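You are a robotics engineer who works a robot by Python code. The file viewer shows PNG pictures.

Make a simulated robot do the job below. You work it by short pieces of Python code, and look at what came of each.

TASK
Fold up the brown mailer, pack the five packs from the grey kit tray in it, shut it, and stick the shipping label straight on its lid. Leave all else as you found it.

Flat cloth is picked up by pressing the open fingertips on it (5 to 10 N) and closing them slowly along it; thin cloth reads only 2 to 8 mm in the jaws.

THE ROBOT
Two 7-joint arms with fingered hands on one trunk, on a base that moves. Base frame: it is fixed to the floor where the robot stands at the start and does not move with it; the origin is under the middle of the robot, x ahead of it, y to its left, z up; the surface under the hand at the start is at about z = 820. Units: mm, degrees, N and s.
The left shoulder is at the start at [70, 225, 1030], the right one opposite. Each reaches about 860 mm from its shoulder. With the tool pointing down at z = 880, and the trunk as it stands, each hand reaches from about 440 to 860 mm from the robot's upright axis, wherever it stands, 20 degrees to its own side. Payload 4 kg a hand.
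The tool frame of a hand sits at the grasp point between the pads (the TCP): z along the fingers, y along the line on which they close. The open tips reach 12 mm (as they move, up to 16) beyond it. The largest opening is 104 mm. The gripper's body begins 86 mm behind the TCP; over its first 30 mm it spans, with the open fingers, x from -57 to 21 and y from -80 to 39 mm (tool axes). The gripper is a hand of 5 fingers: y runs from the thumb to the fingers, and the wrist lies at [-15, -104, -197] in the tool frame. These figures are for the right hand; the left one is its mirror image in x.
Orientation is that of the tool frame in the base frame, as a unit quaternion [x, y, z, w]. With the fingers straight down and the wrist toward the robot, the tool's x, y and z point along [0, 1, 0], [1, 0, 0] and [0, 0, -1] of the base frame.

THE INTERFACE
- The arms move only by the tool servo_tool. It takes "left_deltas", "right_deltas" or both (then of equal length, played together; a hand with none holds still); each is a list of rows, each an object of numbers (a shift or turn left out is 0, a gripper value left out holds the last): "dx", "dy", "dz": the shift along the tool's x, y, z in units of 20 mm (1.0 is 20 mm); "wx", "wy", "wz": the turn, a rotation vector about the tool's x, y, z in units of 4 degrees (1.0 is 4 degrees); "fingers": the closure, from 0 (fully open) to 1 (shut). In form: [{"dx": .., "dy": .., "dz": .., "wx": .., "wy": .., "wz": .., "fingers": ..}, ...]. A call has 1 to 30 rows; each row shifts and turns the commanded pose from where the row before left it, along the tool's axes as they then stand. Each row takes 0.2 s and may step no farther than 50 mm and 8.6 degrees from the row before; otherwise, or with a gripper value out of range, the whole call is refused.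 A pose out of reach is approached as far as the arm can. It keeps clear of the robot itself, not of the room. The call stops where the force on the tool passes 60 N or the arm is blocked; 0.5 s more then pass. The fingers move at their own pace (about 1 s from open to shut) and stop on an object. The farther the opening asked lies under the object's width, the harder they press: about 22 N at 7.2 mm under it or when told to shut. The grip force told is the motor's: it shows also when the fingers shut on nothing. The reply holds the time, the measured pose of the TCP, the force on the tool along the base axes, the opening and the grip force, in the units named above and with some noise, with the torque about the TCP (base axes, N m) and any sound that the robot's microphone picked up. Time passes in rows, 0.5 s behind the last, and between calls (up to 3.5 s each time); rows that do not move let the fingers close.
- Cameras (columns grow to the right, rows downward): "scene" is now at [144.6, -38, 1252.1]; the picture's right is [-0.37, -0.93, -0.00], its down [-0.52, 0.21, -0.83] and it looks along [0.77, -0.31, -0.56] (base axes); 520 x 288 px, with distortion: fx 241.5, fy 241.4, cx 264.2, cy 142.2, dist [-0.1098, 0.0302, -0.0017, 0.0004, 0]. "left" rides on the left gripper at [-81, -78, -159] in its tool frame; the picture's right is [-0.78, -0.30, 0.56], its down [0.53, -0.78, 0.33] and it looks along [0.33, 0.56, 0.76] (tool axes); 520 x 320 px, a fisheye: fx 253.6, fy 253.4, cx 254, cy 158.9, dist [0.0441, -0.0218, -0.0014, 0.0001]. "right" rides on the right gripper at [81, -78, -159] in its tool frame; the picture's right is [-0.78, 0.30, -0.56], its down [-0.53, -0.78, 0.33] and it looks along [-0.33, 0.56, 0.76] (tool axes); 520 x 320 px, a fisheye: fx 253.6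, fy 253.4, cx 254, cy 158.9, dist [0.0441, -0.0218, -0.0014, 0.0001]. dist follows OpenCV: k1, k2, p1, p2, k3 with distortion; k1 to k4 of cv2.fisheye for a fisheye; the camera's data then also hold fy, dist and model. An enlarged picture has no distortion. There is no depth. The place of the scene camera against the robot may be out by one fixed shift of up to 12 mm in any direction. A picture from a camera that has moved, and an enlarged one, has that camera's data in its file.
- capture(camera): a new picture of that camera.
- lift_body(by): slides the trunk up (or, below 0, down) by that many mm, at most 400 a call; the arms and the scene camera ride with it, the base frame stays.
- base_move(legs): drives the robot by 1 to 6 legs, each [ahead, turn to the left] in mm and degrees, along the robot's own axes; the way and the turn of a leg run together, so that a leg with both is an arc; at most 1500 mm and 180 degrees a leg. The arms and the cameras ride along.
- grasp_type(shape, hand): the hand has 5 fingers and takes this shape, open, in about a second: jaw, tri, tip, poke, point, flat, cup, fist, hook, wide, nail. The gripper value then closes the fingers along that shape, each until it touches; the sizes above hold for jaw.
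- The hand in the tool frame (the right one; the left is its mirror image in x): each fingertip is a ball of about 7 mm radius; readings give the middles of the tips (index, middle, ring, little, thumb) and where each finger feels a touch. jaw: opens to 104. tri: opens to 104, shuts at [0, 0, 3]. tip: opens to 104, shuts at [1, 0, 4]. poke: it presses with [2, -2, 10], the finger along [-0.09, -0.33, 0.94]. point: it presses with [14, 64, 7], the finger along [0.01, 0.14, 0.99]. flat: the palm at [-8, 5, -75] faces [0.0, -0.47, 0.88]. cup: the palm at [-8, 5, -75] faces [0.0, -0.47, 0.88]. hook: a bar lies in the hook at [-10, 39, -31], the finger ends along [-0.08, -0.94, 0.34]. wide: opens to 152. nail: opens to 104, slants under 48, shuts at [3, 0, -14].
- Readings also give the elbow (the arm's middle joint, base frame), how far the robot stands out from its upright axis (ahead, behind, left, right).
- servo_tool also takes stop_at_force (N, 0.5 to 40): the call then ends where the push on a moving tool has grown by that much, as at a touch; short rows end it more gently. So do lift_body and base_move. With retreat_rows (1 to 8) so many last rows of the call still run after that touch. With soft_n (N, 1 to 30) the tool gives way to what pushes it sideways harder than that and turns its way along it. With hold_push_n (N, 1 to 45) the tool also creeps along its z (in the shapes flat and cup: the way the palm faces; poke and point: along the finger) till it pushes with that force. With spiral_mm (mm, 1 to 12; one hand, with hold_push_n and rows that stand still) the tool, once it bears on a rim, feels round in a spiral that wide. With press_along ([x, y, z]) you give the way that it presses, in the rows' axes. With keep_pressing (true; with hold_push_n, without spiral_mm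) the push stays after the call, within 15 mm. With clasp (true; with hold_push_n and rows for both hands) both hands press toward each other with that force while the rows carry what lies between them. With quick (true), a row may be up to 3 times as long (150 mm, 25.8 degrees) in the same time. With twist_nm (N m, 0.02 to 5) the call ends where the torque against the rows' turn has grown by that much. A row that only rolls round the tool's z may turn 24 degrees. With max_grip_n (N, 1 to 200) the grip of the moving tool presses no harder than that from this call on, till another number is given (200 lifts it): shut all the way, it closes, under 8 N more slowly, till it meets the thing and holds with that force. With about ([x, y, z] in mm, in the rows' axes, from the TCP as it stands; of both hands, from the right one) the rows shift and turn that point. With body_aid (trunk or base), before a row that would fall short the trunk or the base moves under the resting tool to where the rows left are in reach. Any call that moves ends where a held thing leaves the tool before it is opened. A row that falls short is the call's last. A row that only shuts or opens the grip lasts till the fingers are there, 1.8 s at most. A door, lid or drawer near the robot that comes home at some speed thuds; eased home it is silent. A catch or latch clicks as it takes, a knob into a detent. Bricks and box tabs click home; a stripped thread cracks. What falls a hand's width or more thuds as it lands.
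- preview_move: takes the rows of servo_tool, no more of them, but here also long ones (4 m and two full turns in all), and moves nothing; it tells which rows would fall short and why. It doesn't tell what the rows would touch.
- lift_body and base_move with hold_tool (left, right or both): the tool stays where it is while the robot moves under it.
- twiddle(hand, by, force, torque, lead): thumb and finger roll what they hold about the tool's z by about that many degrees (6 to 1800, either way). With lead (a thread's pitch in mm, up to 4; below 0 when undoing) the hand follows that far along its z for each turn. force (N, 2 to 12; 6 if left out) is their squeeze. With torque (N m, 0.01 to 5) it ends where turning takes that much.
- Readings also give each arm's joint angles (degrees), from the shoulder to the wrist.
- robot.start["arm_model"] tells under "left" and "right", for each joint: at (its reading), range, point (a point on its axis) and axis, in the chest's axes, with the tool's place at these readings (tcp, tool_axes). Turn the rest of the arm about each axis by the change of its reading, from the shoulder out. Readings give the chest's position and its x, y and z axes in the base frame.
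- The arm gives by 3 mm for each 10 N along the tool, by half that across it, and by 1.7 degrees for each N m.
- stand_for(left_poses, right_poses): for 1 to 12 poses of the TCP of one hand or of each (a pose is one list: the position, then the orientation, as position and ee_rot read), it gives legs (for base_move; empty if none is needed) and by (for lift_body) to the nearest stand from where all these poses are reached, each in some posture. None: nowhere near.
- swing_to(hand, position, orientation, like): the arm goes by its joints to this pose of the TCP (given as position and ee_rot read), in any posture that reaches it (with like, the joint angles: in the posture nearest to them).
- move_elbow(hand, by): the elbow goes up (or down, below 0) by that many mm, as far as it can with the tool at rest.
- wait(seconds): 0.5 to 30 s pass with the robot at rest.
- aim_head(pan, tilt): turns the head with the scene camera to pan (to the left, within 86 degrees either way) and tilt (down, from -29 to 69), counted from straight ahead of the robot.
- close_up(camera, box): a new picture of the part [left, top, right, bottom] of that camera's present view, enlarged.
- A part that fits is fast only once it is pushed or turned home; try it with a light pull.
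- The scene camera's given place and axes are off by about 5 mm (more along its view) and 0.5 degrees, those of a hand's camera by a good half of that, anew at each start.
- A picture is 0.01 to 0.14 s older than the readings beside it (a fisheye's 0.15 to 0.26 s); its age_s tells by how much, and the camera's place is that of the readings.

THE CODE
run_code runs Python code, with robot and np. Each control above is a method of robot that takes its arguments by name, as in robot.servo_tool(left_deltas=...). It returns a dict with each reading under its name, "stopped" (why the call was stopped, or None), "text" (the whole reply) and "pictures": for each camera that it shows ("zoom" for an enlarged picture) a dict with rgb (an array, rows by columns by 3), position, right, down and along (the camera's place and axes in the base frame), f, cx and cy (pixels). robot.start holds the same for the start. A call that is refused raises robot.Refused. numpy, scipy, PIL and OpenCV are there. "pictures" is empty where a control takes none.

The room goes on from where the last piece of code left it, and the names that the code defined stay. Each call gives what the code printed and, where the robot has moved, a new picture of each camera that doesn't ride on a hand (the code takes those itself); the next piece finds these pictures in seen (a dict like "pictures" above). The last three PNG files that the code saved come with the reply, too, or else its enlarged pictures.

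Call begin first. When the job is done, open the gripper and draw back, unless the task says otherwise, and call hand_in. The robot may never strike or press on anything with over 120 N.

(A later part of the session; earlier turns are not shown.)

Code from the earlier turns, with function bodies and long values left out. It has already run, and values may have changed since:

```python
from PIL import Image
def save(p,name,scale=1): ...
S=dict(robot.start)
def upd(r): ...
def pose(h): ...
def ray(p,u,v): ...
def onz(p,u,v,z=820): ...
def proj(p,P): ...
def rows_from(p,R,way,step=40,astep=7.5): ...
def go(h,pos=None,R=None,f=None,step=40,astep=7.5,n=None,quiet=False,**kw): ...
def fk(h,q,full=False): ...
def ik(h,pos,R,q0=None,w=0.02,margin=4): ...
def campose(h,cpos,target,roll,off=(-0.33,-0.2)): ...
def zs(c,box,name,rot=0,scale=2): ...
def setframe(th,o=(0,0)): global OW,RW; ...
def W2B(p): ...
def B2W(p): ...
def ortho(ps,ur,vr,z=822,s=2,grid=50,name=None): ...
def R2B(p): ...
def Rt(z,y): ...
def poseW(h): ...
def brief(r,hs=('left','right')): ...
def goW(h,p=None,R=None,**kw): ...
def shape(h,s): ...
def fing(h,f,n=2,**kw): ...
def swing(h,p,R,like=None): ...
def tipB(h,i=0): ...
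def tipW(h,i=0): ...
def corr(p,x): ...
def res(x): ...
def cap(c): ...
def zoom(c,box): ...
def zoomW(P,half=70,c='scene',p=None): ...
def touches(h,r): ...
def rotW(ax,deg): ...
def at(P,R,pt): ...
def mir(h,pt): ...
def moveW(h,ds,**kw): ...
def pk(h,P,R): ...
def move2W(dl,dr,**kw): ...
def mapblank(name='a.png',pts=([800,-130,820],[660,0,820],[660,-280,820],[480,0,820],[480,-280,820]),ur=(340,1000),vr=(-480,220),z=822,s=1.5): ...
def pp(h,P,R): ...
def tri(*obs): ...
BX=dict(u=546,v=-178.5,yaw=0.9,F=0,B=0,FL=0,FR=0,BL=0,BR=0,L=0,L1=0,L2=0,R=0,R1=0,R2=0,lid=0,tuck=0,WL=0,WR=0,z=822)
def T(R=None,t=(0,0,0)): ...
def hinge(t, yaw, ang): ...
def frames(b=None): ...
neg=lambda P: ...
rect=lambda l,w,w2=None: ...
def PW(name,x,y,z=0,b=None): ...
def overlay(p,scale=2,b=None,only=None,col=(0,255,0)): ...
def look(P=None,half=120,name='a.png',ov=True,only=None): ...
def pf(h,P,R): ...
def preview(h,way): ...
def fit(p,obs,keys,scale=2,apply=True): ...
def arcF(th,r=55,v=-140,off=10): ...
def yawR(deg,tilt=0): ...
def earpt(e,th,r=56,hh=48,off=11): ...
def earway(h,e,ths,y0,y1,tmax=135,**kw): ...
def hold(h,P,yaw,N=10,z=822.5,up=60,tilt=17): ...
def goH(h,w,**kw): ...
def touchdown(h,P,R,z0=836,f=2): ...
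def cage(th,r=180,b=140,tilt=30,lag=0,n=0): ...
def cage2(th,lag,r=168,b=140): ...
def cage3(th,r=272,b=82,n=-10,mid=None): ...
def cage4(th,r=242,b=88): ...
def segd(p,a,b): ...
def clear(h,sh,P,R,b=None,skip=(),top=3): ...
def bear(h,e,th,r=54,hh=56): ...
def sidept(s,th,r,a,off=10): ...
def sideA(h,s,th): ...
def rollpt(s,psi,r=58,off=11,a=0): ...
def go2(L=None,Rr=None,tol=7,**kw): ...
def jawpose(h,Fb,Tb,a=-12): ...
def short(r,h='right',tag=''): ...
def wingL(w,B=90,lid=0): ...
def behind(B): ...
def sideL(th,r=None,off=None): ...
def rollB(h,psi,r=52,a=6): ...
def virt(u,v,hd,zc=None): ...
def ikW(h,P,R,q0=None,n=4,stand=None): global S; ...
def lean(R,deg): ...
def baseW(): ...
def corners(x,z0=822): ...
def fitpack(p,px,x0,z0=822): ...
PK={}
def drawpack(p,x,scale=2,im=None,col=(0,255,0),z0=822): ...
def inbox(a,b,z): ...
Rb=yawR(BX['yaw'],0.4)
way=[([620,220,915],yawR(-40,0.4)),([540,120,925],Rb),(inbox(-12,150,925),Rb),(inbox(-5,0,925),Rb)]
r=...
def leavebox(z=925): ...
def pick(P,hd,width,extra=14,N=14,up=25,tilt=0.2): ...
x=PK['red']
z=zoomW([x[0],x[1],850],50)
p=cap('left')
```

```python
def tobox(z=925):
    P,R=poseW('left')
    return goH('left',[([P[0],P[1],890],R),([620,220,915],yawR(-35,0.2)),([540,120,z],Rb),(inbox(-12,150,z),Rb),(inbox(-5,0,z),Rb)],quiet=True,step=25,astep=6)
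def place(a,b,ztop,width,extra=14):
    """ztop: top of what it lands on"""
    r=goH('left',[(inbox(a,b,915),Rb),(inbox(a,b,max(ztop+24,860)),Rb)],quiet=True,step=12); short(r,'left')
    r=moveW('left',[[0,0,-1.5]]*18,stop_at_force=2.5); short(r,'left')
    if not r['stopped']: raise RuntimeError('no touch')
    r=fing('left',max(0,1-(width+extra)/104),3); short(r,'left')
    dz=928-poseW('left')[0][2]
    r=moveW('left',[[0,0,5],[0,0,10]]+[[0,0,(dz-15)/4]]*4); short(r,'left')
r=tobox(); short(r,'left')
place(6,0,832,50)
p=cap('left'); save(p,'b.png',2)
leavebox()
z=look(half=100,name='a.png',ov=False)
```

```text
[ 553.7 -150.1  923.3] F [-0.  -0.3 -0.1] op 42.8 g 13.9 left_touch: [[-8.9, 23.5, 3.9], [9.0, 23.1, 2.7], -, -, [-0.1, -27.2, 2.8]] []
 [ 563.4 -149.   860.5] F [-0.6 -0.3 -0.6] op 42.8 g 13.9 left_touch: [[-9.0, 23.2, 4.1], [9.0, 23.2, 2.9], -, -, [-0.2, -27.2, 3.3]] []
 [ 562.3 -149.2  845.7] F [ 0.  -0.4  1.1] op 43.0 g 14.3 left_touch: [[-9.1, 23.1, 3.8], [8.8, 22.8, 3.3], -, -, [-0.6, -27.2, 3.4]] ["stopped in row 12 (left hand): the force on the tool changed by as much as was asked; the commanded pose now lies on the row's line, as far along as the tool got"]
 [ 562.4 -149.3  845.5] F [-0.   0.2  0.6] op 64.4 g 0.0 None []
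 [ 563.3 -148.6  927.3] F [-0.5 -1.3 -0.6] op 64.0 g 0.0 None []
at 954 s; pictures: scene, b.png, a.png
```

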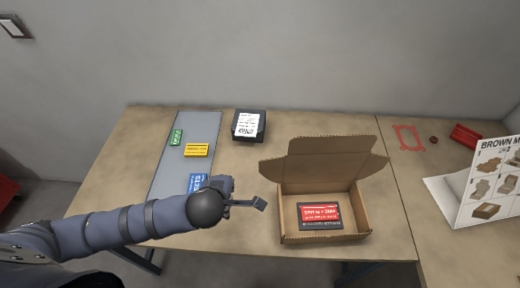

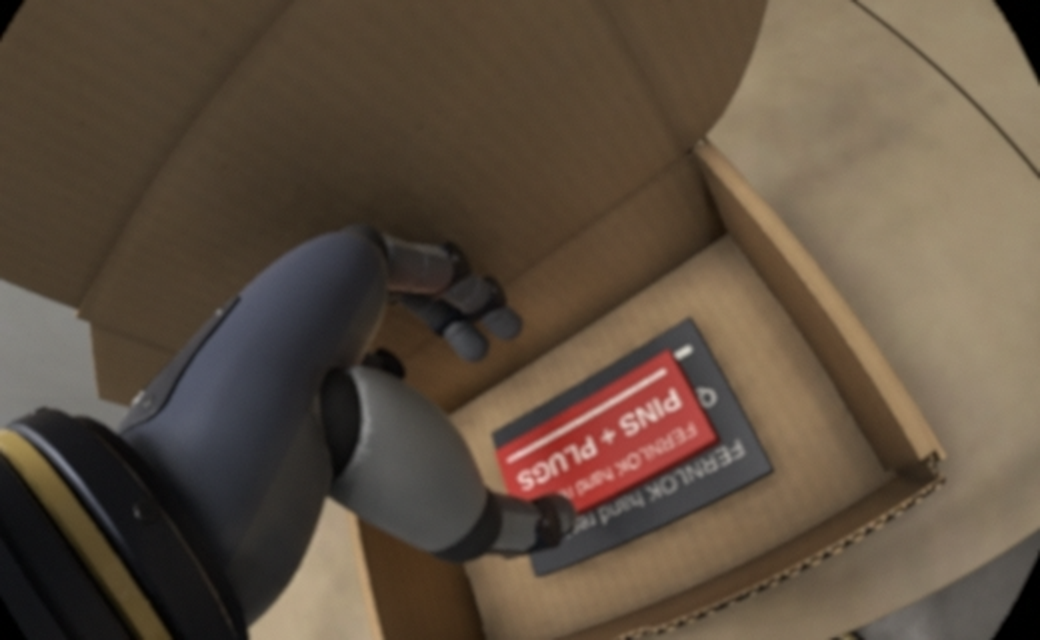

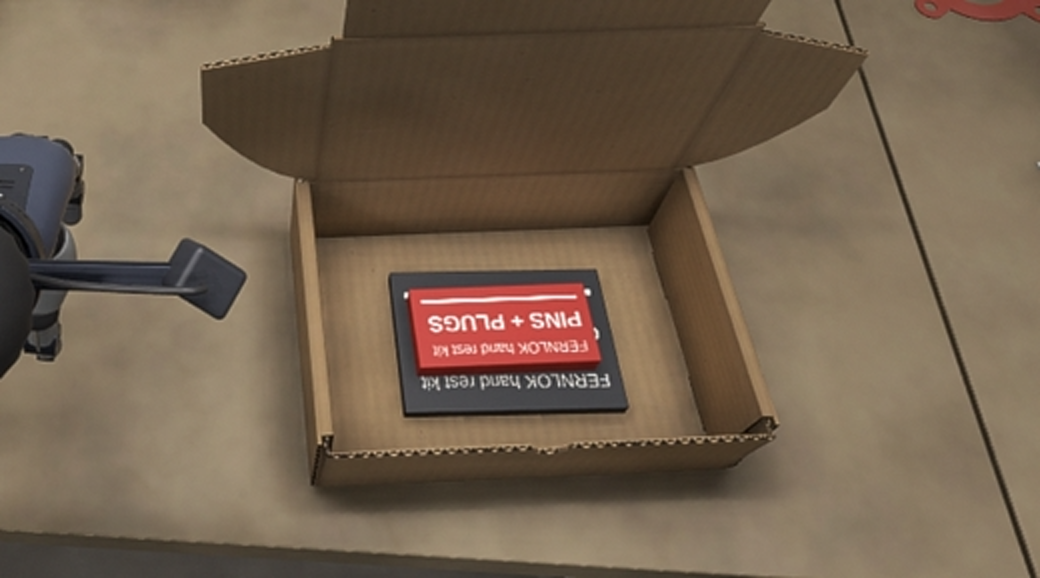

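```python
x=PK['blue']; R=yawR(-90+x[2],0.0)
goH('left',[([600,200,915],yawR(-35)),([655,280,890],R,0.1)],quiet=True,step=40,astep=8)
print(S['left_fingertips'])
mid=(np.array(S['left_fingertips'][0])+np.array(S['left_fingertips'][1]))/2
goH('left',[(at([664,222,850],R,mid),R)],quiet=True,step=20)
r=moveW('left',[[0,0,-1.5]]*12,stop_at_force=2); short(r,'left'); print([tipW('left',i) for i in (0,1,4)])
z=zoomW([650,230,835],25); save(z,'a.png',2)
p=cap('left'); save(p,'b.png',2)
```

```text
[[-8.2, 54.1, 4.2], [9.1, 54.3, 4.0], [25.4, -6.7, -55.2], [36.2, -7.3, -62.5], [0.9, -55.2, 3.0]]
 [660.6 275.4 843.5] F [-0.4 -1.   0.1] op 94.4 g 0.0 left_touch: [[-8.1, 49.6, 7.3], [8.7, 50.6, 7.9], -, -, -] ["stopped in row 9 (left hand): the force on the tool changed by as much as was asked; the commanded pose now lies on the row's line, as far along as the tool got"]
[array([656.6, 220.9, 839.3]), array([674.2, 222.1, 839.4]), array([656.9, 330.5, 840.6])]
at 960 s; pictures: scene, a.png, b.png
```

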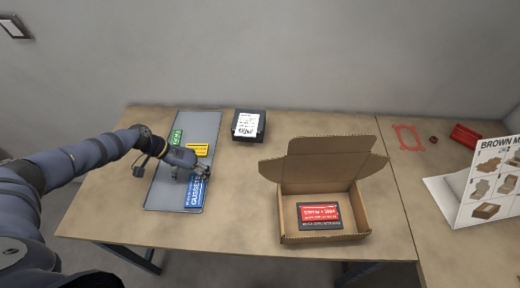

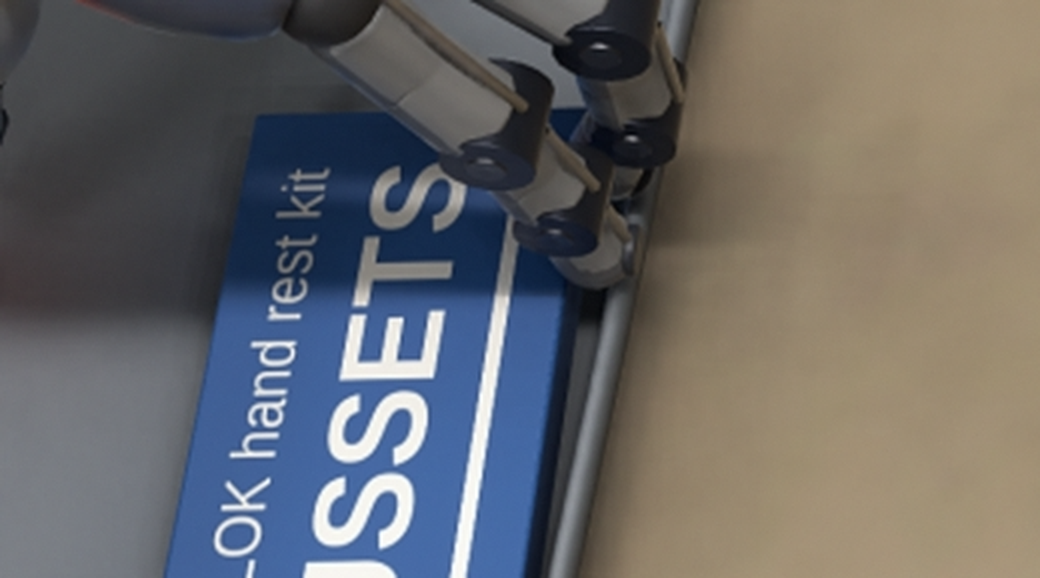

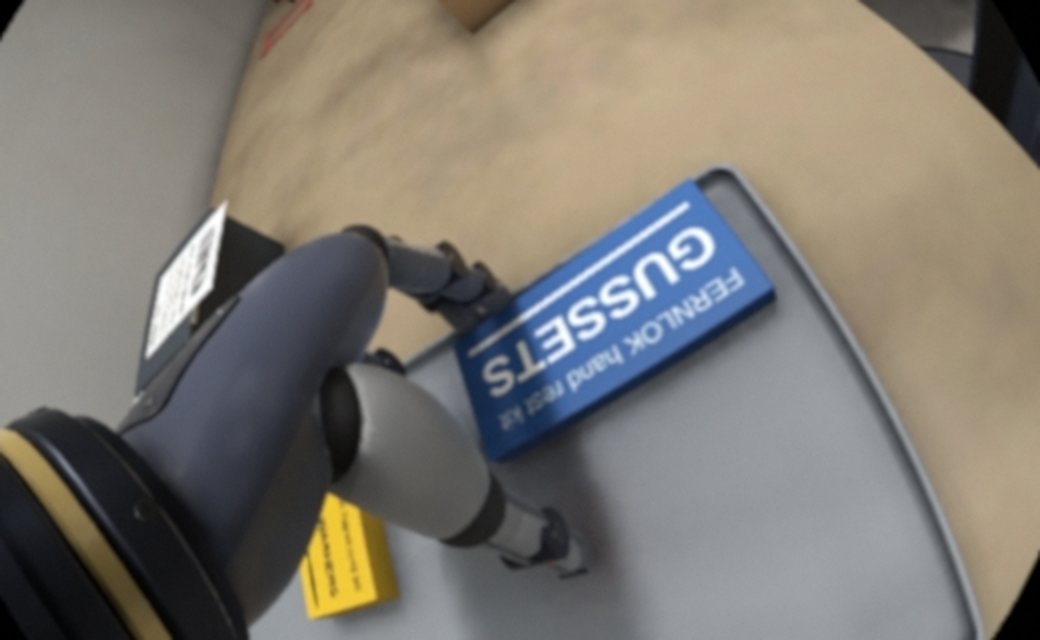

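```python
r=moveW('left',[[0,2.5,0]]*10+[[0,0,0]]*2,hold_push_n=2); short(r,'left'); print([tipW('left',i) for i in (0,1,4)])
r=moveW('left',[[0,-3,3],[0,0,20],[0,0,25]]); 
goH('left',[([690,380,900],R)],quiet=True,step=35)
zA=zoomW([620,270,830],45); save(zA,'a.png',2)
```

```text
[659.7 298.5 840.5] F [ 0.4 -0.9  0.9] op 94.6 g 0.1 left_touch: [[-8.7, 48.3, 3.9], -, -, -, -] []
[array([654.4, 243.5, 836.4]), array([673.3, 245.1, 836.4]), array([656. , 353.5, 837.6])]
at 965 s; pictures: scene, a.png
```

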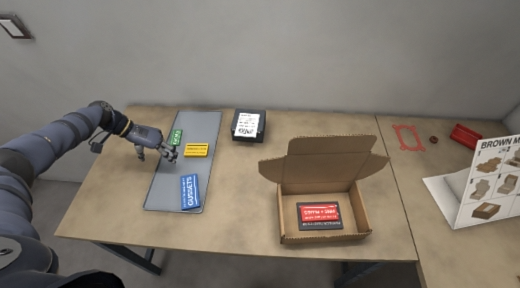

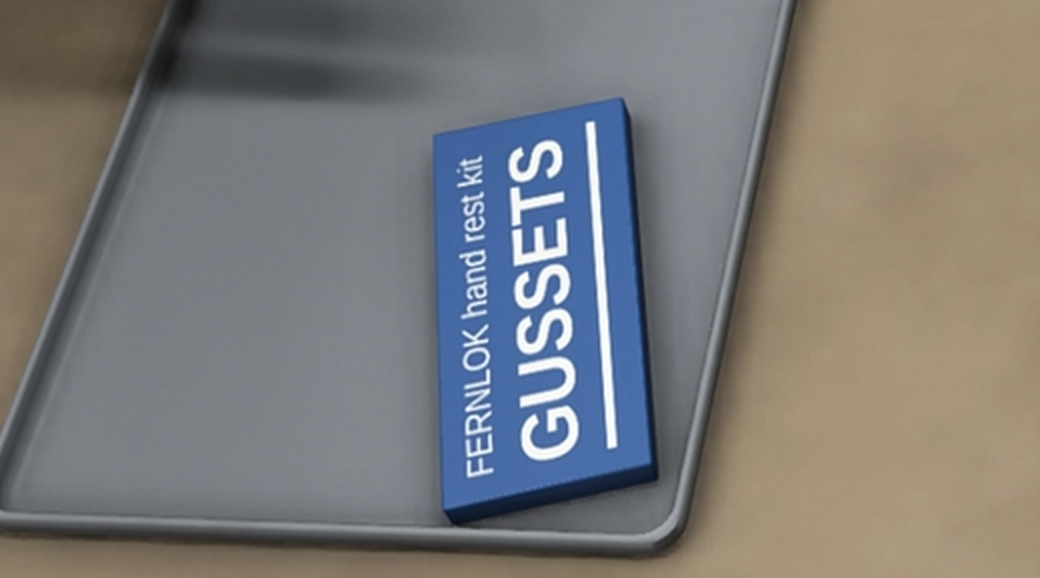

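```python
x,e=fitpack(zA,[(433,135),(622,97),(651,462),(443,509),(454,525),(658,479)],PK['blue'],z0=824); print(x,e); PK['blue']=x
pick([x[0],x[1]],-90+x[2],x[4],extra=10,N=15)
z=zoomW([x[0],x[1],850],50); save(z,'a.png',2)
p=cap('left'); save(p,'b.png',2)
```

```text
[615.9 269.6  17.3 124.3  57.4  11.1] 0.764425518339408
 [617.6 267.4 836.8] F [ 0.2 -0.8  0.7] op 68.5 g 0.2 left_touch: [-, [12.6, 40.7, 11.6], -, -, -] ["stopped in row 12 (left hand): the force on the tool changed by as much as was asked; the commanded pose now lies on the row's line, as far along as the tool got"]
 [617.1 268.1 836.2] F [-0.2 -0.5  3.2] op 50.9 g 14.9 left_touch: [[-9.3, 28.5, 4.3], [10.9, 27.9, 5.6], -, -, [0.2, -31.5, 4.5]] []
 [618.  268.3 854.3] F [-0.3  0.7 -0.2] op 24.9 g 13.1 None ['stopped in row 5 (left hand): the held thing left the tool; the commanded pose is now the measured one']
at 974 s; pictures: scene, a.png, b.png
```

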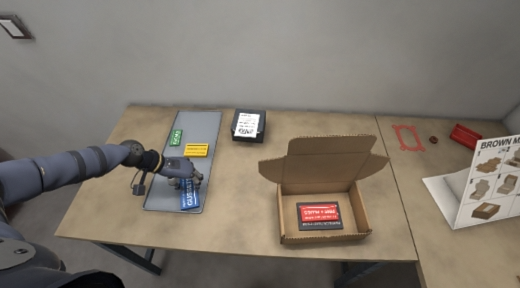

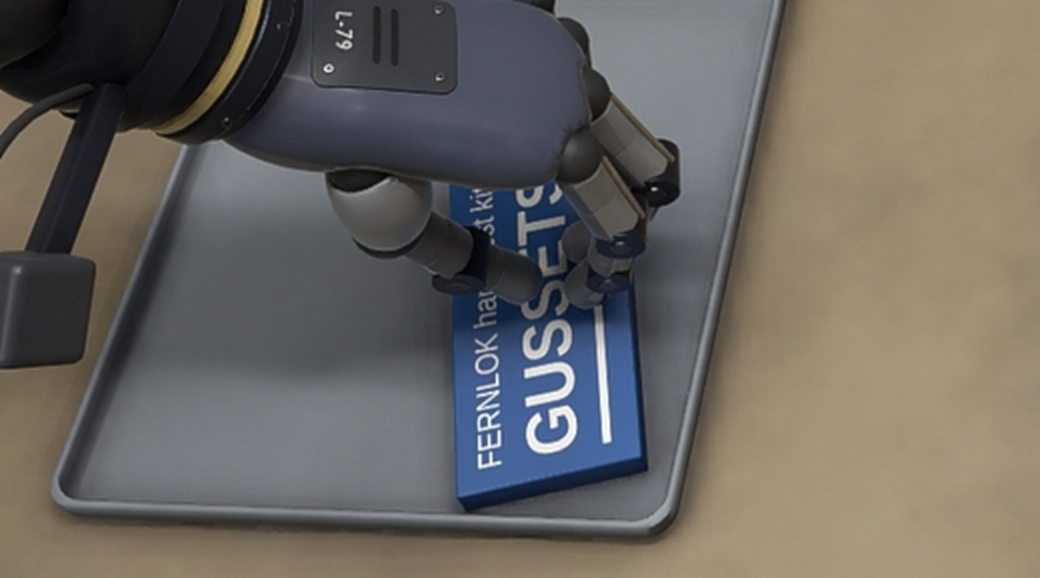

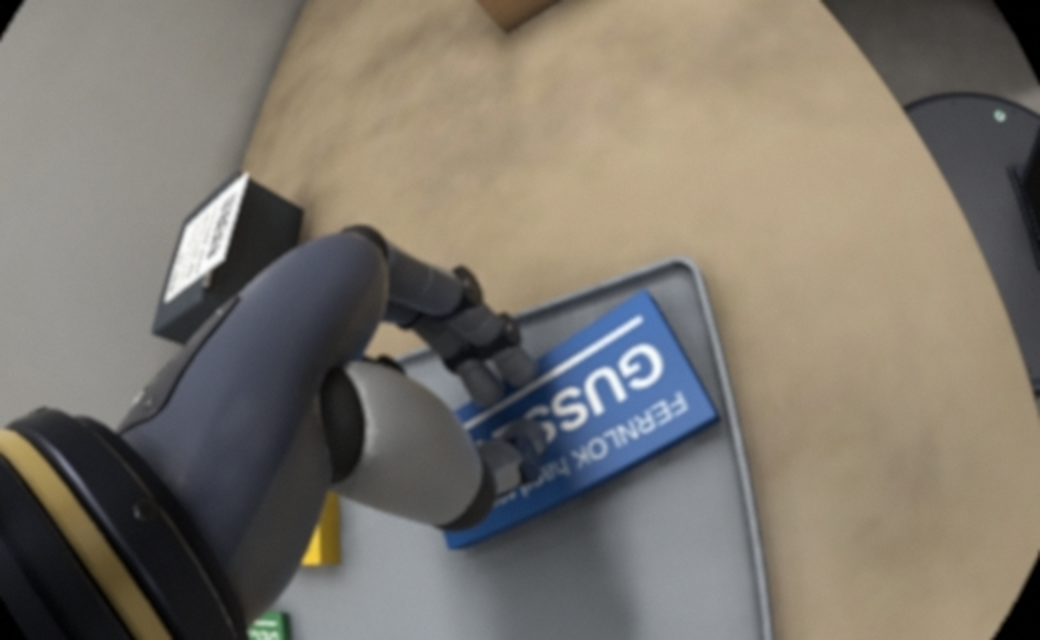

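```python
R=yawR(-90+x[2],0.2)
r=fing('left',0.33,2)
goH('left',[([x[0]+2,x[1]+1,848],R)],quiet=True,step=10)
r=moveW('left',[[0,0,-1.5]]*14,stop_at_force=2); short(r,'left')
r=upd(robot.servo_tool(left_deltas=[{}]*4,hold_push_n=5))
r=upd(robot.servo_tool(left_deltas=[{'fingers':0.6}]+[{}]*4,hold_push_n=5,max_grip_n=10)); short(r,'left'); print(S['left_fingertips'])
r=moveW('left',[[3,2,0]]*7+[[0,0,0]]*2,hold_push_n=2); short(r,'left')
for i in range(4):
    r=moveW('left',[[0,0,1.5]]+[[0,0,0]]*3); short(r,'left'); print(np.round(RW.inv().apply(r['left_ft_torque']),3).tolist())
z=zoomW([x[0]+20,x[1]+14,835],35); save(z,'a.png',2)
p=cap('left'); save(p,'b.png',2)
```

```text
[618.6 270.3 834.8] F [-0.   0.1  1. ] op 68.6 g 0.1 left_touch: [-, [12.5, 42.2, 11.5], -, -, -] ["stopped in row 10 (left hand): the force on the tool changed by as much as was asked; the commanded pose now lies on the row's line, as far along as the tool got"]
 [618.9 270.3 834.4] F [-0.  -0.1  5.2] op 52.0 g 9.7 left_touch: [[-10.0, 28.5, 5.3], [10.4, 27.8, 5.7], -, -, [-0.7, -33.1, 5.2]] []
[[-9.3, 32.1, 3.6], [9.1, 32.0, 3.6], [25.1, -6.9, -62.3], [35.7, -8.4, -67.3], [0.3, -35.4, 2.8]]
 [638.3 285.5 835.7] F [-1.3  0.2  2.5] op 51.9 g 10.1 left_touch: [[-9.5, 26.5, 5.0], [9.9, 27.7, 4.9], -, -, [-0.9, -33.1, 4.4]] []
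 [639.5 284.3 836.2] F [-0.4  0.3 -1.3] op 52.0 g 9.9 left_touch: [[-8.5, 26.6, 3.7], [9.0, 26.7, 3.6], -, -, [1.2, -31.3, 2.6]] []
[0.022, -0.003, 0.0]
 [640.4 285.6 836.9] F [-0.3  0.3 -2.6] op 51.7 g 10.3 left_touch: [[-8.5, 27.2, 3.6], [9.6, 27.2, 3.2], -, -, [-0.5, -31.0, 3.1]] []
[-0.01, -0.035, 0.04]
 [640.6 284.  838.3] F [ 0.1  0.2 -2.4] op 51.7 g 10.4 left_touch: [[-9.0, 26.8, 4.0], [9.2, 27.4, 4.3], -, -, [0.0, -31.5, 2.7]] []
[0.022, -0.003, -0.01]
 [639.5 285.5 838.7] F [-0.1  0.1 -2.6] op 51.7 g 10.4 left_touch: [[-8.2, 27.6, 3.9], [8.9, 27.5, 4.2], -, -, [-0.6, -30.9, 3.3]] []
[0.013, 0.025, 0.04]
at 987 s; pictures: scene, a.png, b.png
```

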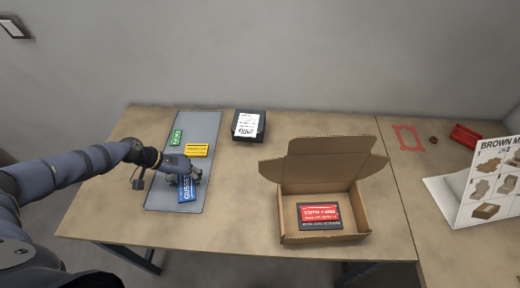

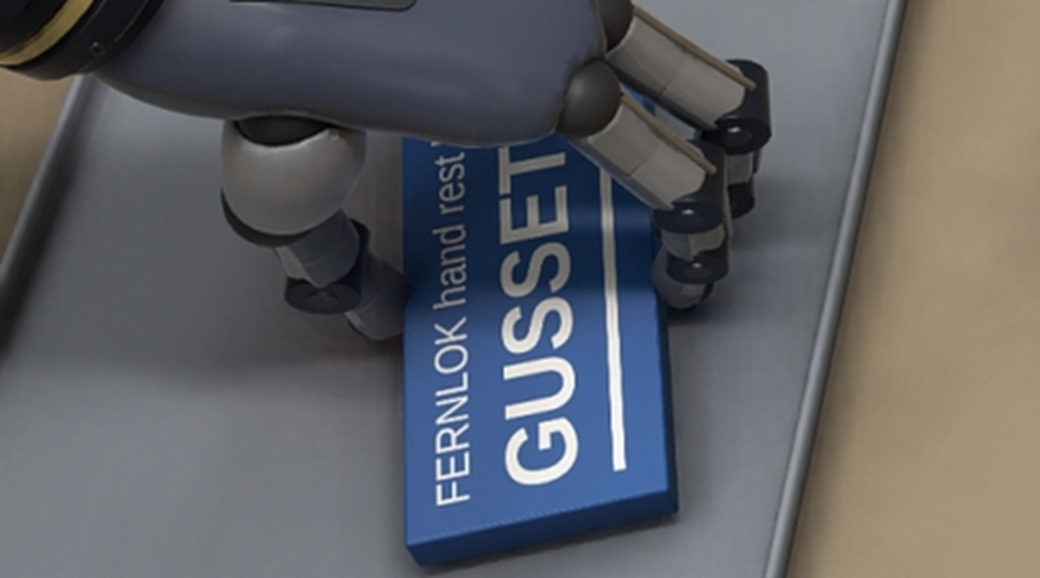

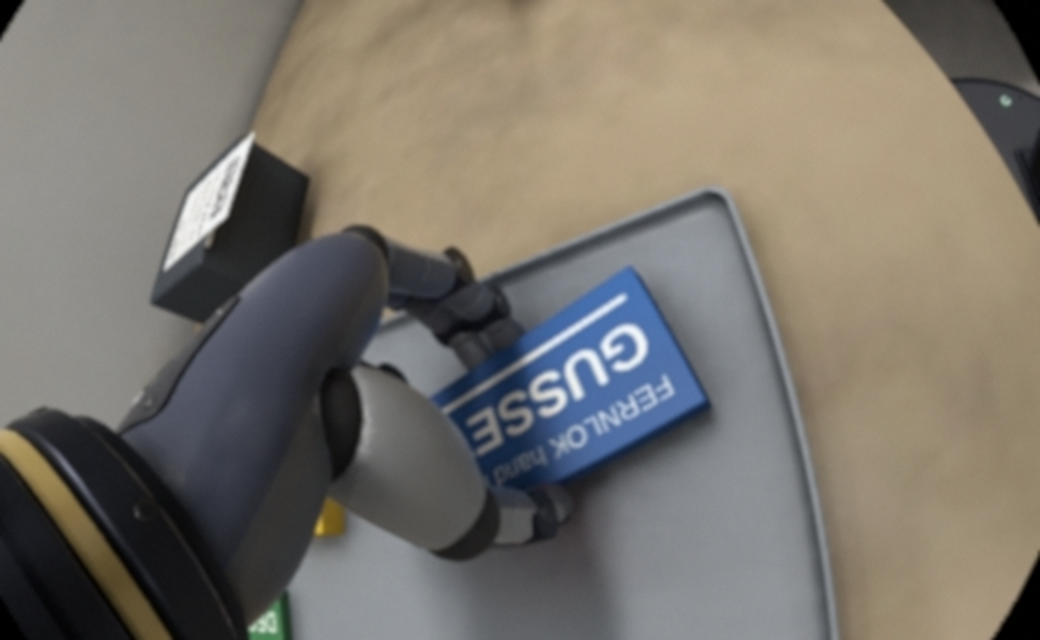

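```python
p0=cap('left')
r=moveW('left',[[0,0,3]]*3+[[0,0,0]]*2); short(r,'left')
r=upd(robot.servo_tool(left_deltas=[{'fingers':0.61}]+[{}]*5,max_grip_n=13)); short(r,'left')
r=moveW('left',[[0,0,10],[0,0,-10],[10,10,0],[-10,-10,0]]+[[0,0,0]]*12); short(r,'left')
p1=cap('left')
Image.fromarray(np.concatenate([p0['rgb'][100:280,180:400],p1['rgb'][100:280,180:400]],1)).resize((1320,540),Image.LANCZOS).save('a.png')
```

```text
[639.7 284.8 849.8] F [-0.1  0.1 -3.4] op 51.7 g 10.3 left_touch: [[-9.6, 26.8, 4.5], [9.5, 27.1, 4.1], -, -, [0.1, -31.0, 3.1]] []
 [640.3 285.5 849. ] F [-0.1 -0.1 -2.3] op 51.1 g 13.1 left_touch: [[-9.3, 27.3, 4.2], [8.1, 27.3, 3.4], -, -, [-0.6, -30.7, 3.0]] []
 [638.6 286.2 849.5] F [-0.1  0.  -2.3] op 50.9 g 12.8 left_touch: [[-8.6, 26.7, 4.1], [7.5, 27.5, 4.2], -, -, [0.0, -31.4, 2.8]] []
at 993 s; pictures: scene, a.png
```

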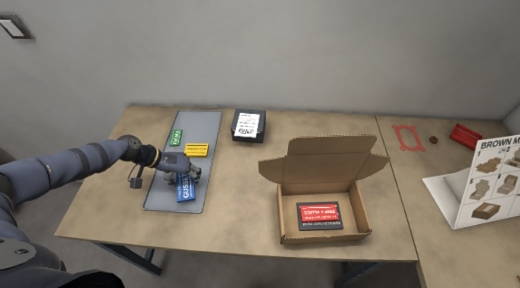

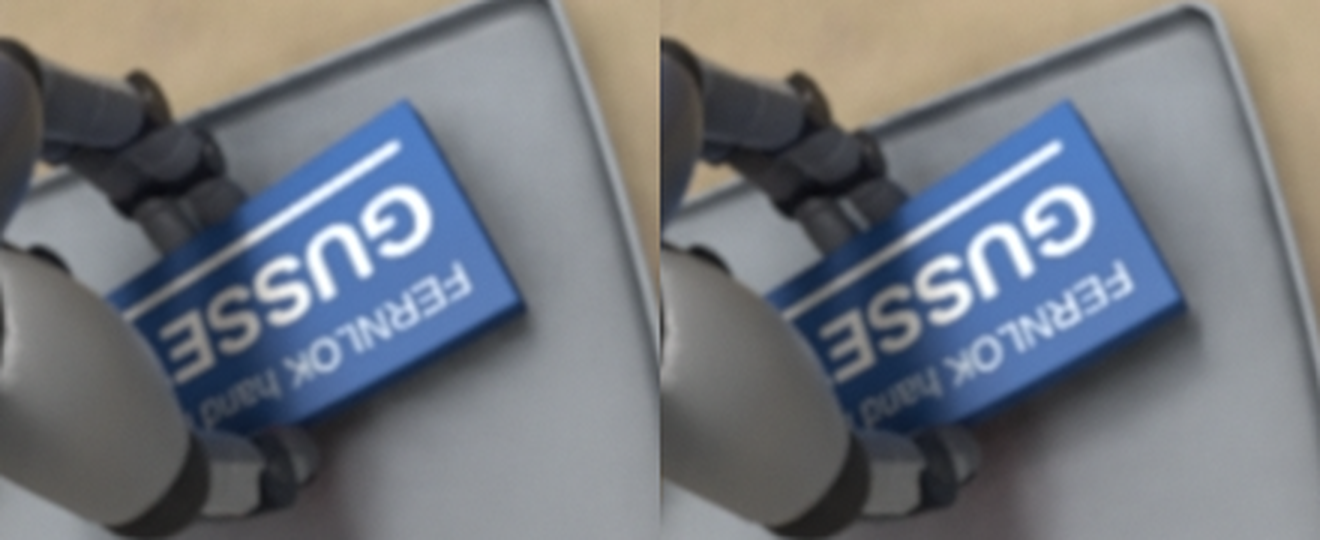

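```python
r=tobox(); short(r,'left')
place(7,0,846,57)
p=cap('left'); save(p,'b.png',2)
leavebox()
z=look(half=100,name='a.png',ov=False)
```

```text
[ 553.5 -150.3  926.6] F [-0.6  0.4 -2.9] op 50.8 g 13.5 left_touch: [[-9.1, 27.1, 3.9], [8.0, 27.0, 3.7], -, -, [0.0, -31.1, 2.6]] []
 [ 562.6 -149.4  869.2] F [-0.4 -0.6 -2.7] op 50.9 g 12.9 left_touch: [[-9.6, 27.2, 4.0], [9.0, 26.4, 4.6], -, -, [-0.4, -31.1, 2.2]] []
 [ 563.9 -151.4  862.2] F [-0.2 -0.4 -2.2] op 50.9 g 13.2 left_touch: [[-8.5, 27.5, 3.9], [9.1, 27.3, 3.6], -, -, [-0.2, -31.0, 3.0]] ["stopped in row 7 (left hand): the force on the tool changed by as much as was asked; the commanded pose now lies on the row's line, as far along as the tool got"]
 [ 563.3 -149.7  861.7] F [ 0.   0.2 -0.2] op 71.3 g 0.1 None []
 [ 562.1 -150.4  927.9] F [-0.2  0.2 -0.2] op 71.6 g 0.1 None []
at 1009 s; pictures: scene, b.png, a.png
```

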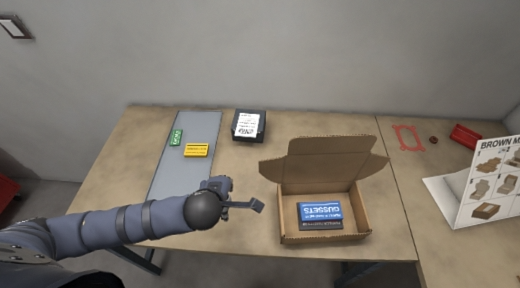

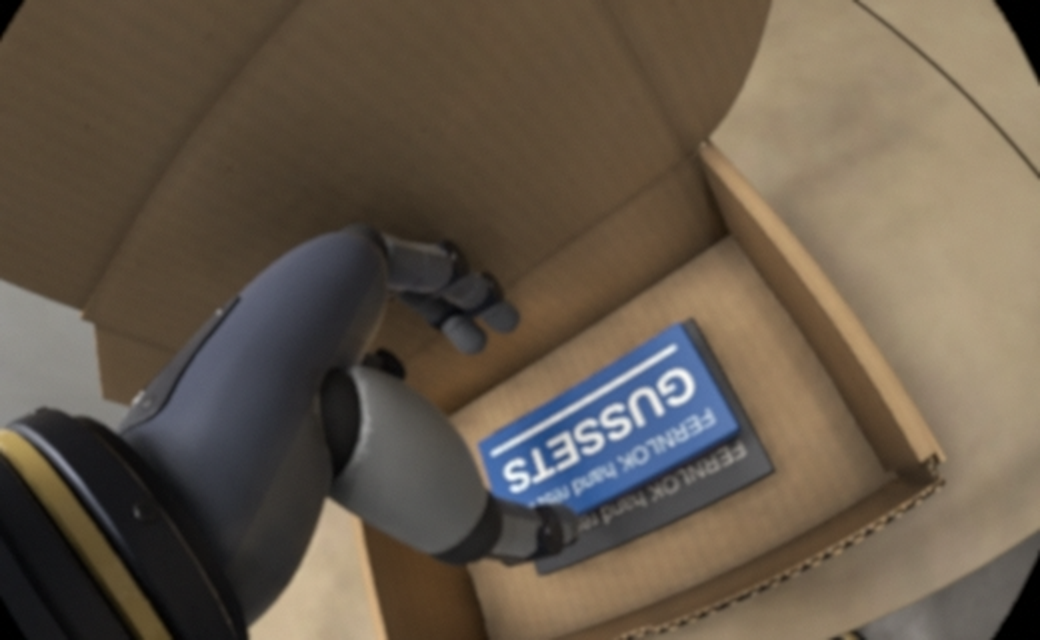

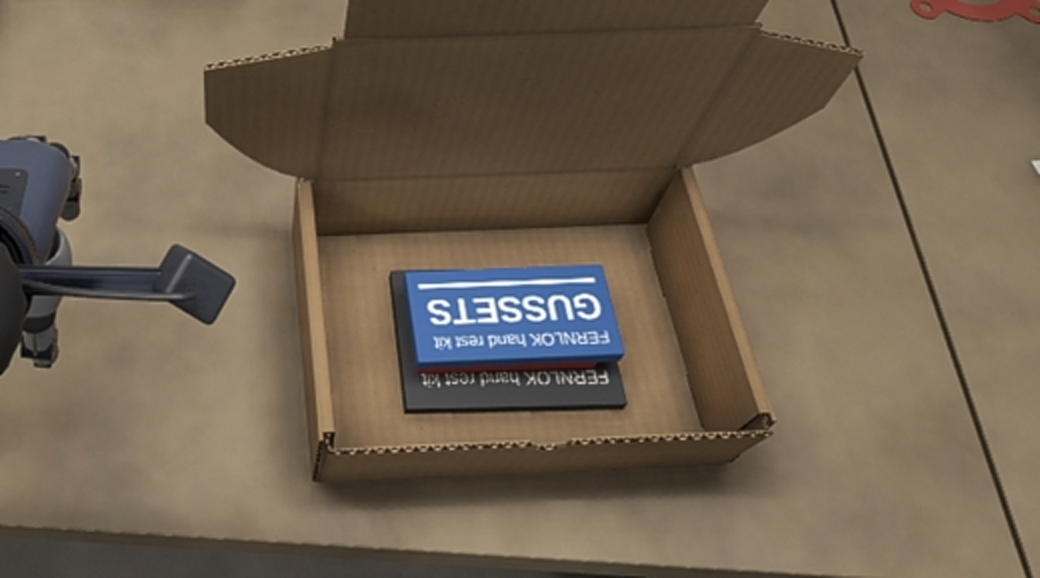

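```python
def pick(P,hd,width,extra=14,N=10,up=12,tilt=0.2,slide=None):
    R=yawR(hd,tilt); f=max(0,1-(width+extra)/104)
    goH('left',[([P[0],P[1],885],R,f),([P[0],P[1],850],R)],quiet=True,step=35,astep=8)
    r=moveW('left',[[0,0,-1.5]]*14,stop_at_force=2); short(r,'left')
    if poseW('left')[0][2]>838.5: raise RuntimeError('landed high')
    r=upd(robot.servo_tool(left_deltas=[{}]*4,hold_push_n=5))
    r=upd(robot.servo_tool(left_deltas=[{'fingers':min(1,1-(width-18)/104)}]+[{}]*4,hold_push_n=5,max_grip_n=N)); short(r,'left')
    if slide is not None: r=moveW('left',[[slide[0]/8,slide[1]/8,0]]*8+[[0,0,0]]*2,hold_push_n=2); short(r,'left')
    r=moveW('left',[[0,0,1.5]]*4+[[0,0,(up-6)/2]]*2+[[0,0,0]]*4); short(r,'left'); return r
x=PK['yel']
goH('left',[([620,220,915],yawR(3))],quiet=True,step=40)
pick([x[0]-2.5,x[1]-1],x[2],x[4-1],N=12)
z=zoomW([x[0],x[1],850],50); save(z,'a.png',2)
p=cap('left'); save(p,'b.png',2)
```

```text
[784.4 283.4 836. ] F [-0.5 -0.8  0.4] op 69.8 g 0.0 left_touch: [-, [12.8, 42.5, 12.3], -, -, -] ["stopped in row 11 (left hand): the force on the tool changed by as much as was asked; the commanded pose now lies on the row's line, as far along as the tool got"]
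 [784.7 284.3 836.3] F [-0.3  0.1  4.9] op 49.3 g 11.2 left_touch: [[-10.2, 27.9, 5.7], [8.2, 26.9, 4.4], -, -, [-0.8, -30.9, 4.8]] []
 [784.8 283.7 845.3] F [-0.   0.3 -1.3] op 48.8 g 12.4 left_touch: [[-9.4, 25.9, 4.5], [7.3, 25.8, 2.4], -, -, [0.5, -28.9, 3.7]] []
at 1019 s; pictures: scene, a.png, b.png
```

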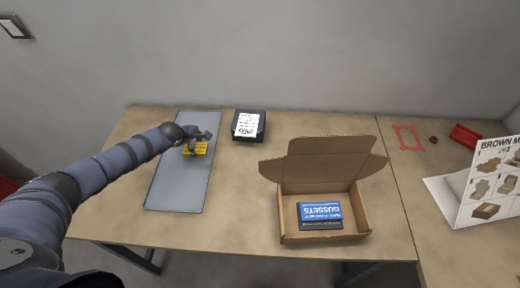

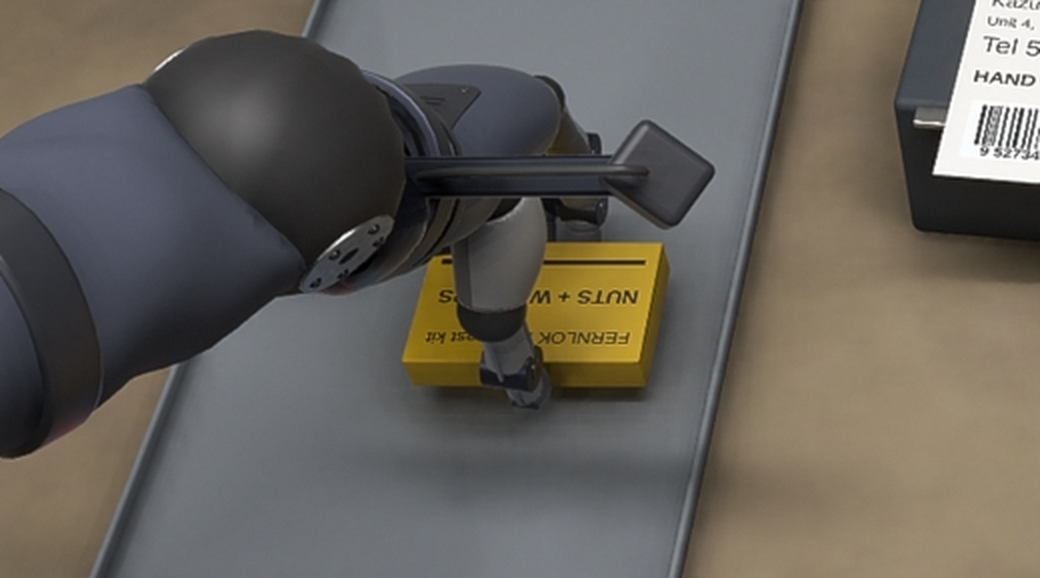

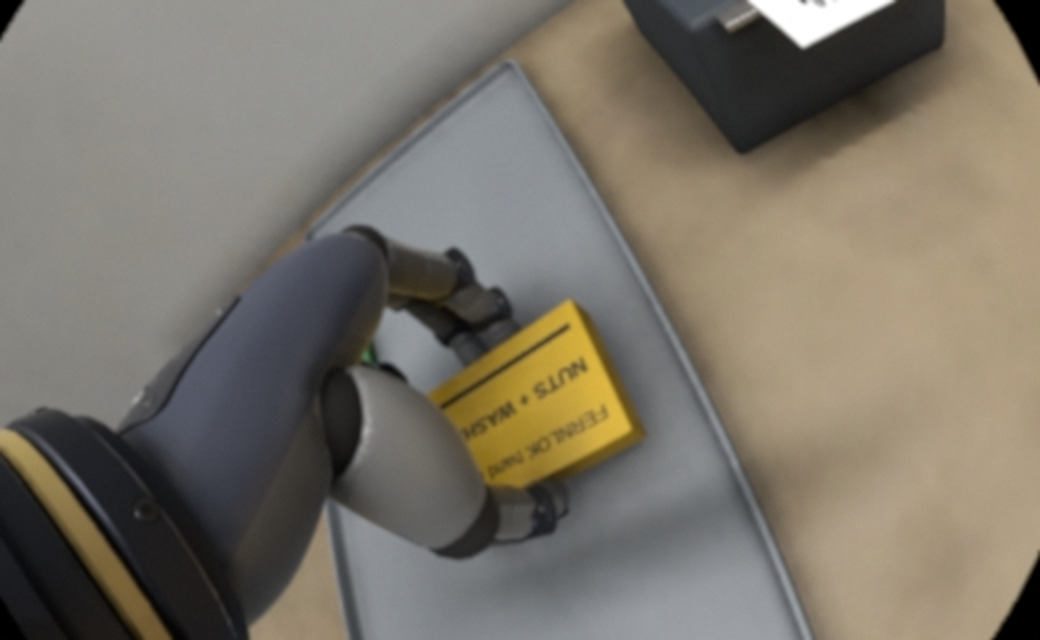

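```python
P,R=poseW('left')
r=goH('left',[([P[0],P[1],890],R),([620,220,915],Rb),([540,120,925],Rb),(inbox(-12,150,925),Rb),(inbox(-5,24,925),Rb)],quiet=True,step=25,astep=6); short(r,'left')
place(6,24,861,55)
p=cap('left'); save(p,'b.png',2)
leavebox()
z=look(half=100,name='a.png',ov=False)
x=PK['green']; print(ikW('left',[x[0]-2,x[1]-1,834],yawR(x[2]),n=2))
zG=zoomW([x[0],x[1],830],25); save(zG,'c.png',2)
```

```text
[ 550.4 -125.8  926. ] F [-0.5 -0.5 -0.3] op 48.7 g 12.2 left_touch: [[-9.2, 26.1, 4.4], [8.8, 25.8, 4.2], -, -, [0.0, -29.3, 2.6]] []
 [ 559.9 -125.9  883.3] F [-0.5 -0.5 -0.8] op 48.3 g 12.0 left_touch: [[-8.6, 26.0, 3.8], [8.7, 27.3, 4.4], -, -, [0.1, -28.0, 3.7]] []
 [ 559.6 -126.8  879.8] F [-0.9 -0.7  1.1] op 48.4 g 12.1 left_touch: [[-8.5, 25.5, 4.6], [9.7, 26.0, 4.0], -, -, [-0.2, -29.3, 3.2]] ["stopped in row 5 (left hand): the force on the tool changed by as much as was asked; the commanded pose now lies on the row's line, as far along as the tool got"]
 [ 559.6 -127.   879.7] F [-0.2 -0.2  0.2] op 69.0 g 0.1 None []
 [ 560.6 -124.4  928.9] F [0.3 0.6 0.1] op 69.0 g 0.1 None []
(array([ 41.,  38., -44.,  34.,  53., -29.,  12.]), 0.1, 0.0, 32)
at 1035 s; pictures: scene, b.png, a.png, c.png
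```

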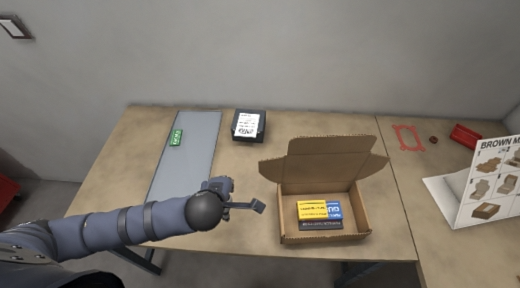

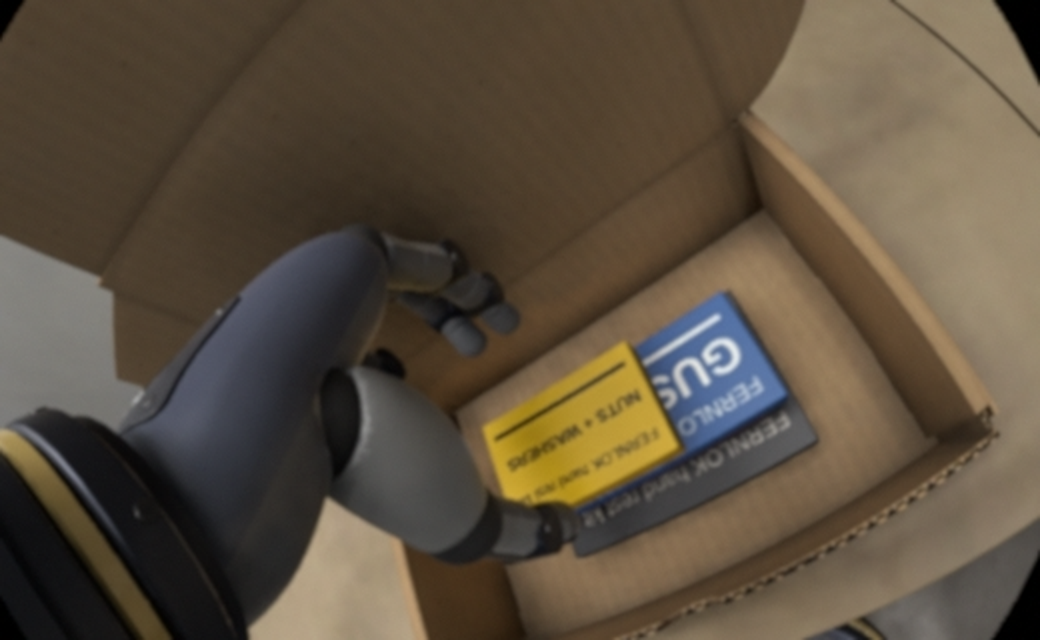

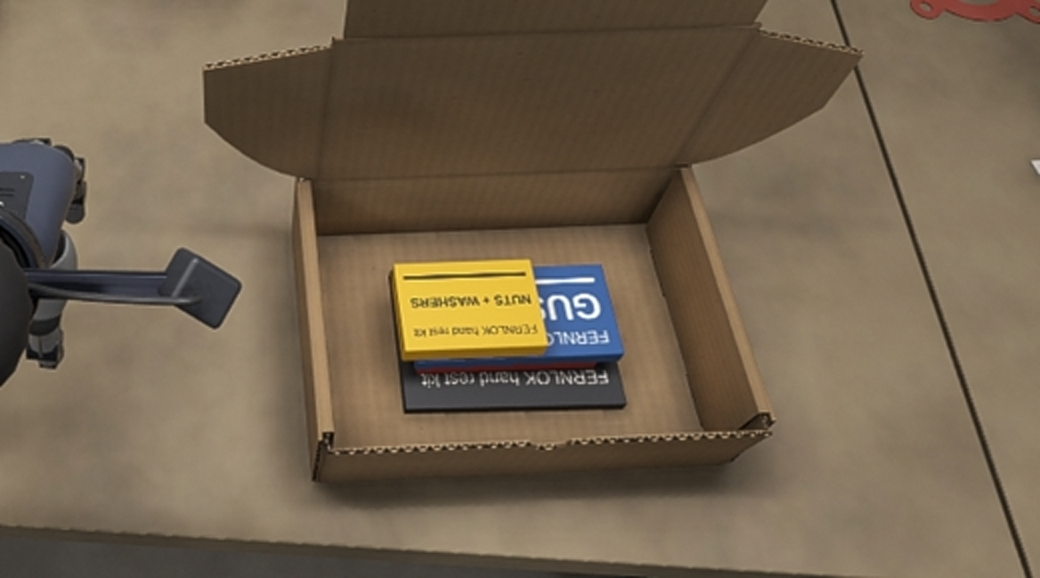

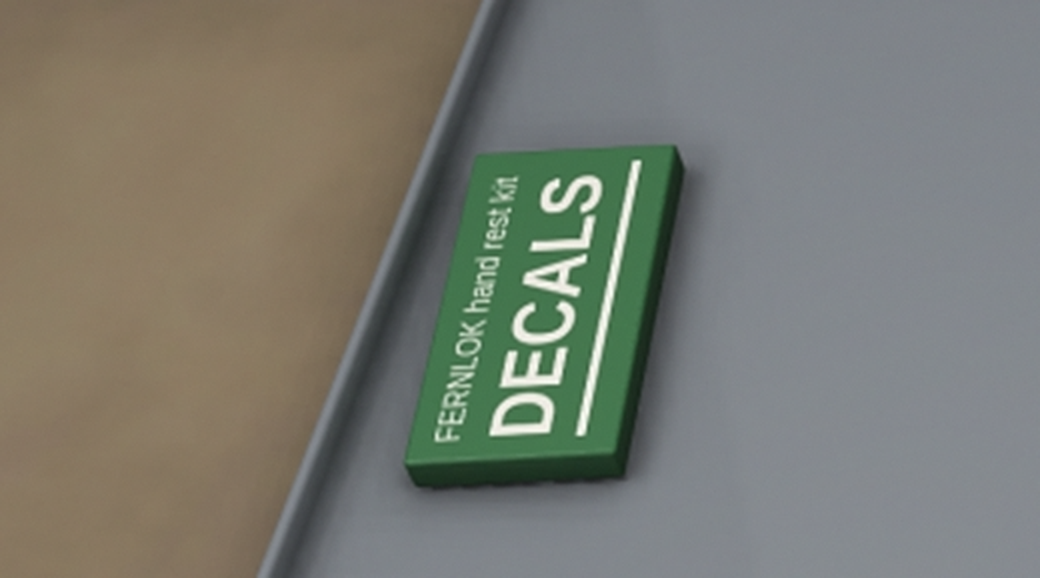

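```python
x,e=fitpack(zG,[(476,154),(677,145),(616,454),(405,464),(414,487),(625,477)],PK['green'],z0=824); print(x,e); PK['green']=x
goH('left',[([620,220,915],yawR(5))],quiet=True,step=40)
pick([x[0],x[1]-1],x[2],x[3],extra=12,N=7,slide=(-10,-25))
z=zoomW([x[0]-10,x[1]-25,840],40); save(z,'a.png',2)
p=cap('left'); save(p,'b.png',2)
```

```text
[844.9 384.9   7.4  79.9  39.9   6.9] 1.362316104967249
 [844.5 381.4 834.9] F [ 0.5 -0.3  0.3] op 92.0 g 0.1 left_touch: [-, [9.8, 54.8, 11.7], -, -, -] ["stopped in row 12 (left hand): the force on the tool changed by as much as was asked; the commanded pose now lies on the row's line, as far along as the tool got"]
 [845.7 379.1 834.9] F [0.3 0.4 4.5] op 74.0 g 6.9 left_touch: [[-8.7, 40.0, 3.7], [9.2, 43.0, 7.6], -, -, [0.1, -41.6, 4.4]] []
 [834.8 357.2 835.4] F [0.1 0.8 2.6] op 75.6 g 7.5 left_touch: [[-8.0, 39.9, 4.0], [8.7, 41.9, 6.6], -, -, [0.2, -40.9, 3.6]] []
 [833.  356.1 847. ] F [ 0.3  0.2 -0.3] op 75.8 g 6.8 left_touch: [[-8.3, 40.5, 3.9], [8.6, 40.2, 2.7], -, -, [0.5, -39.6, 2.9]] []
at 1049 s; pictures: scene, a.png, b.png
```

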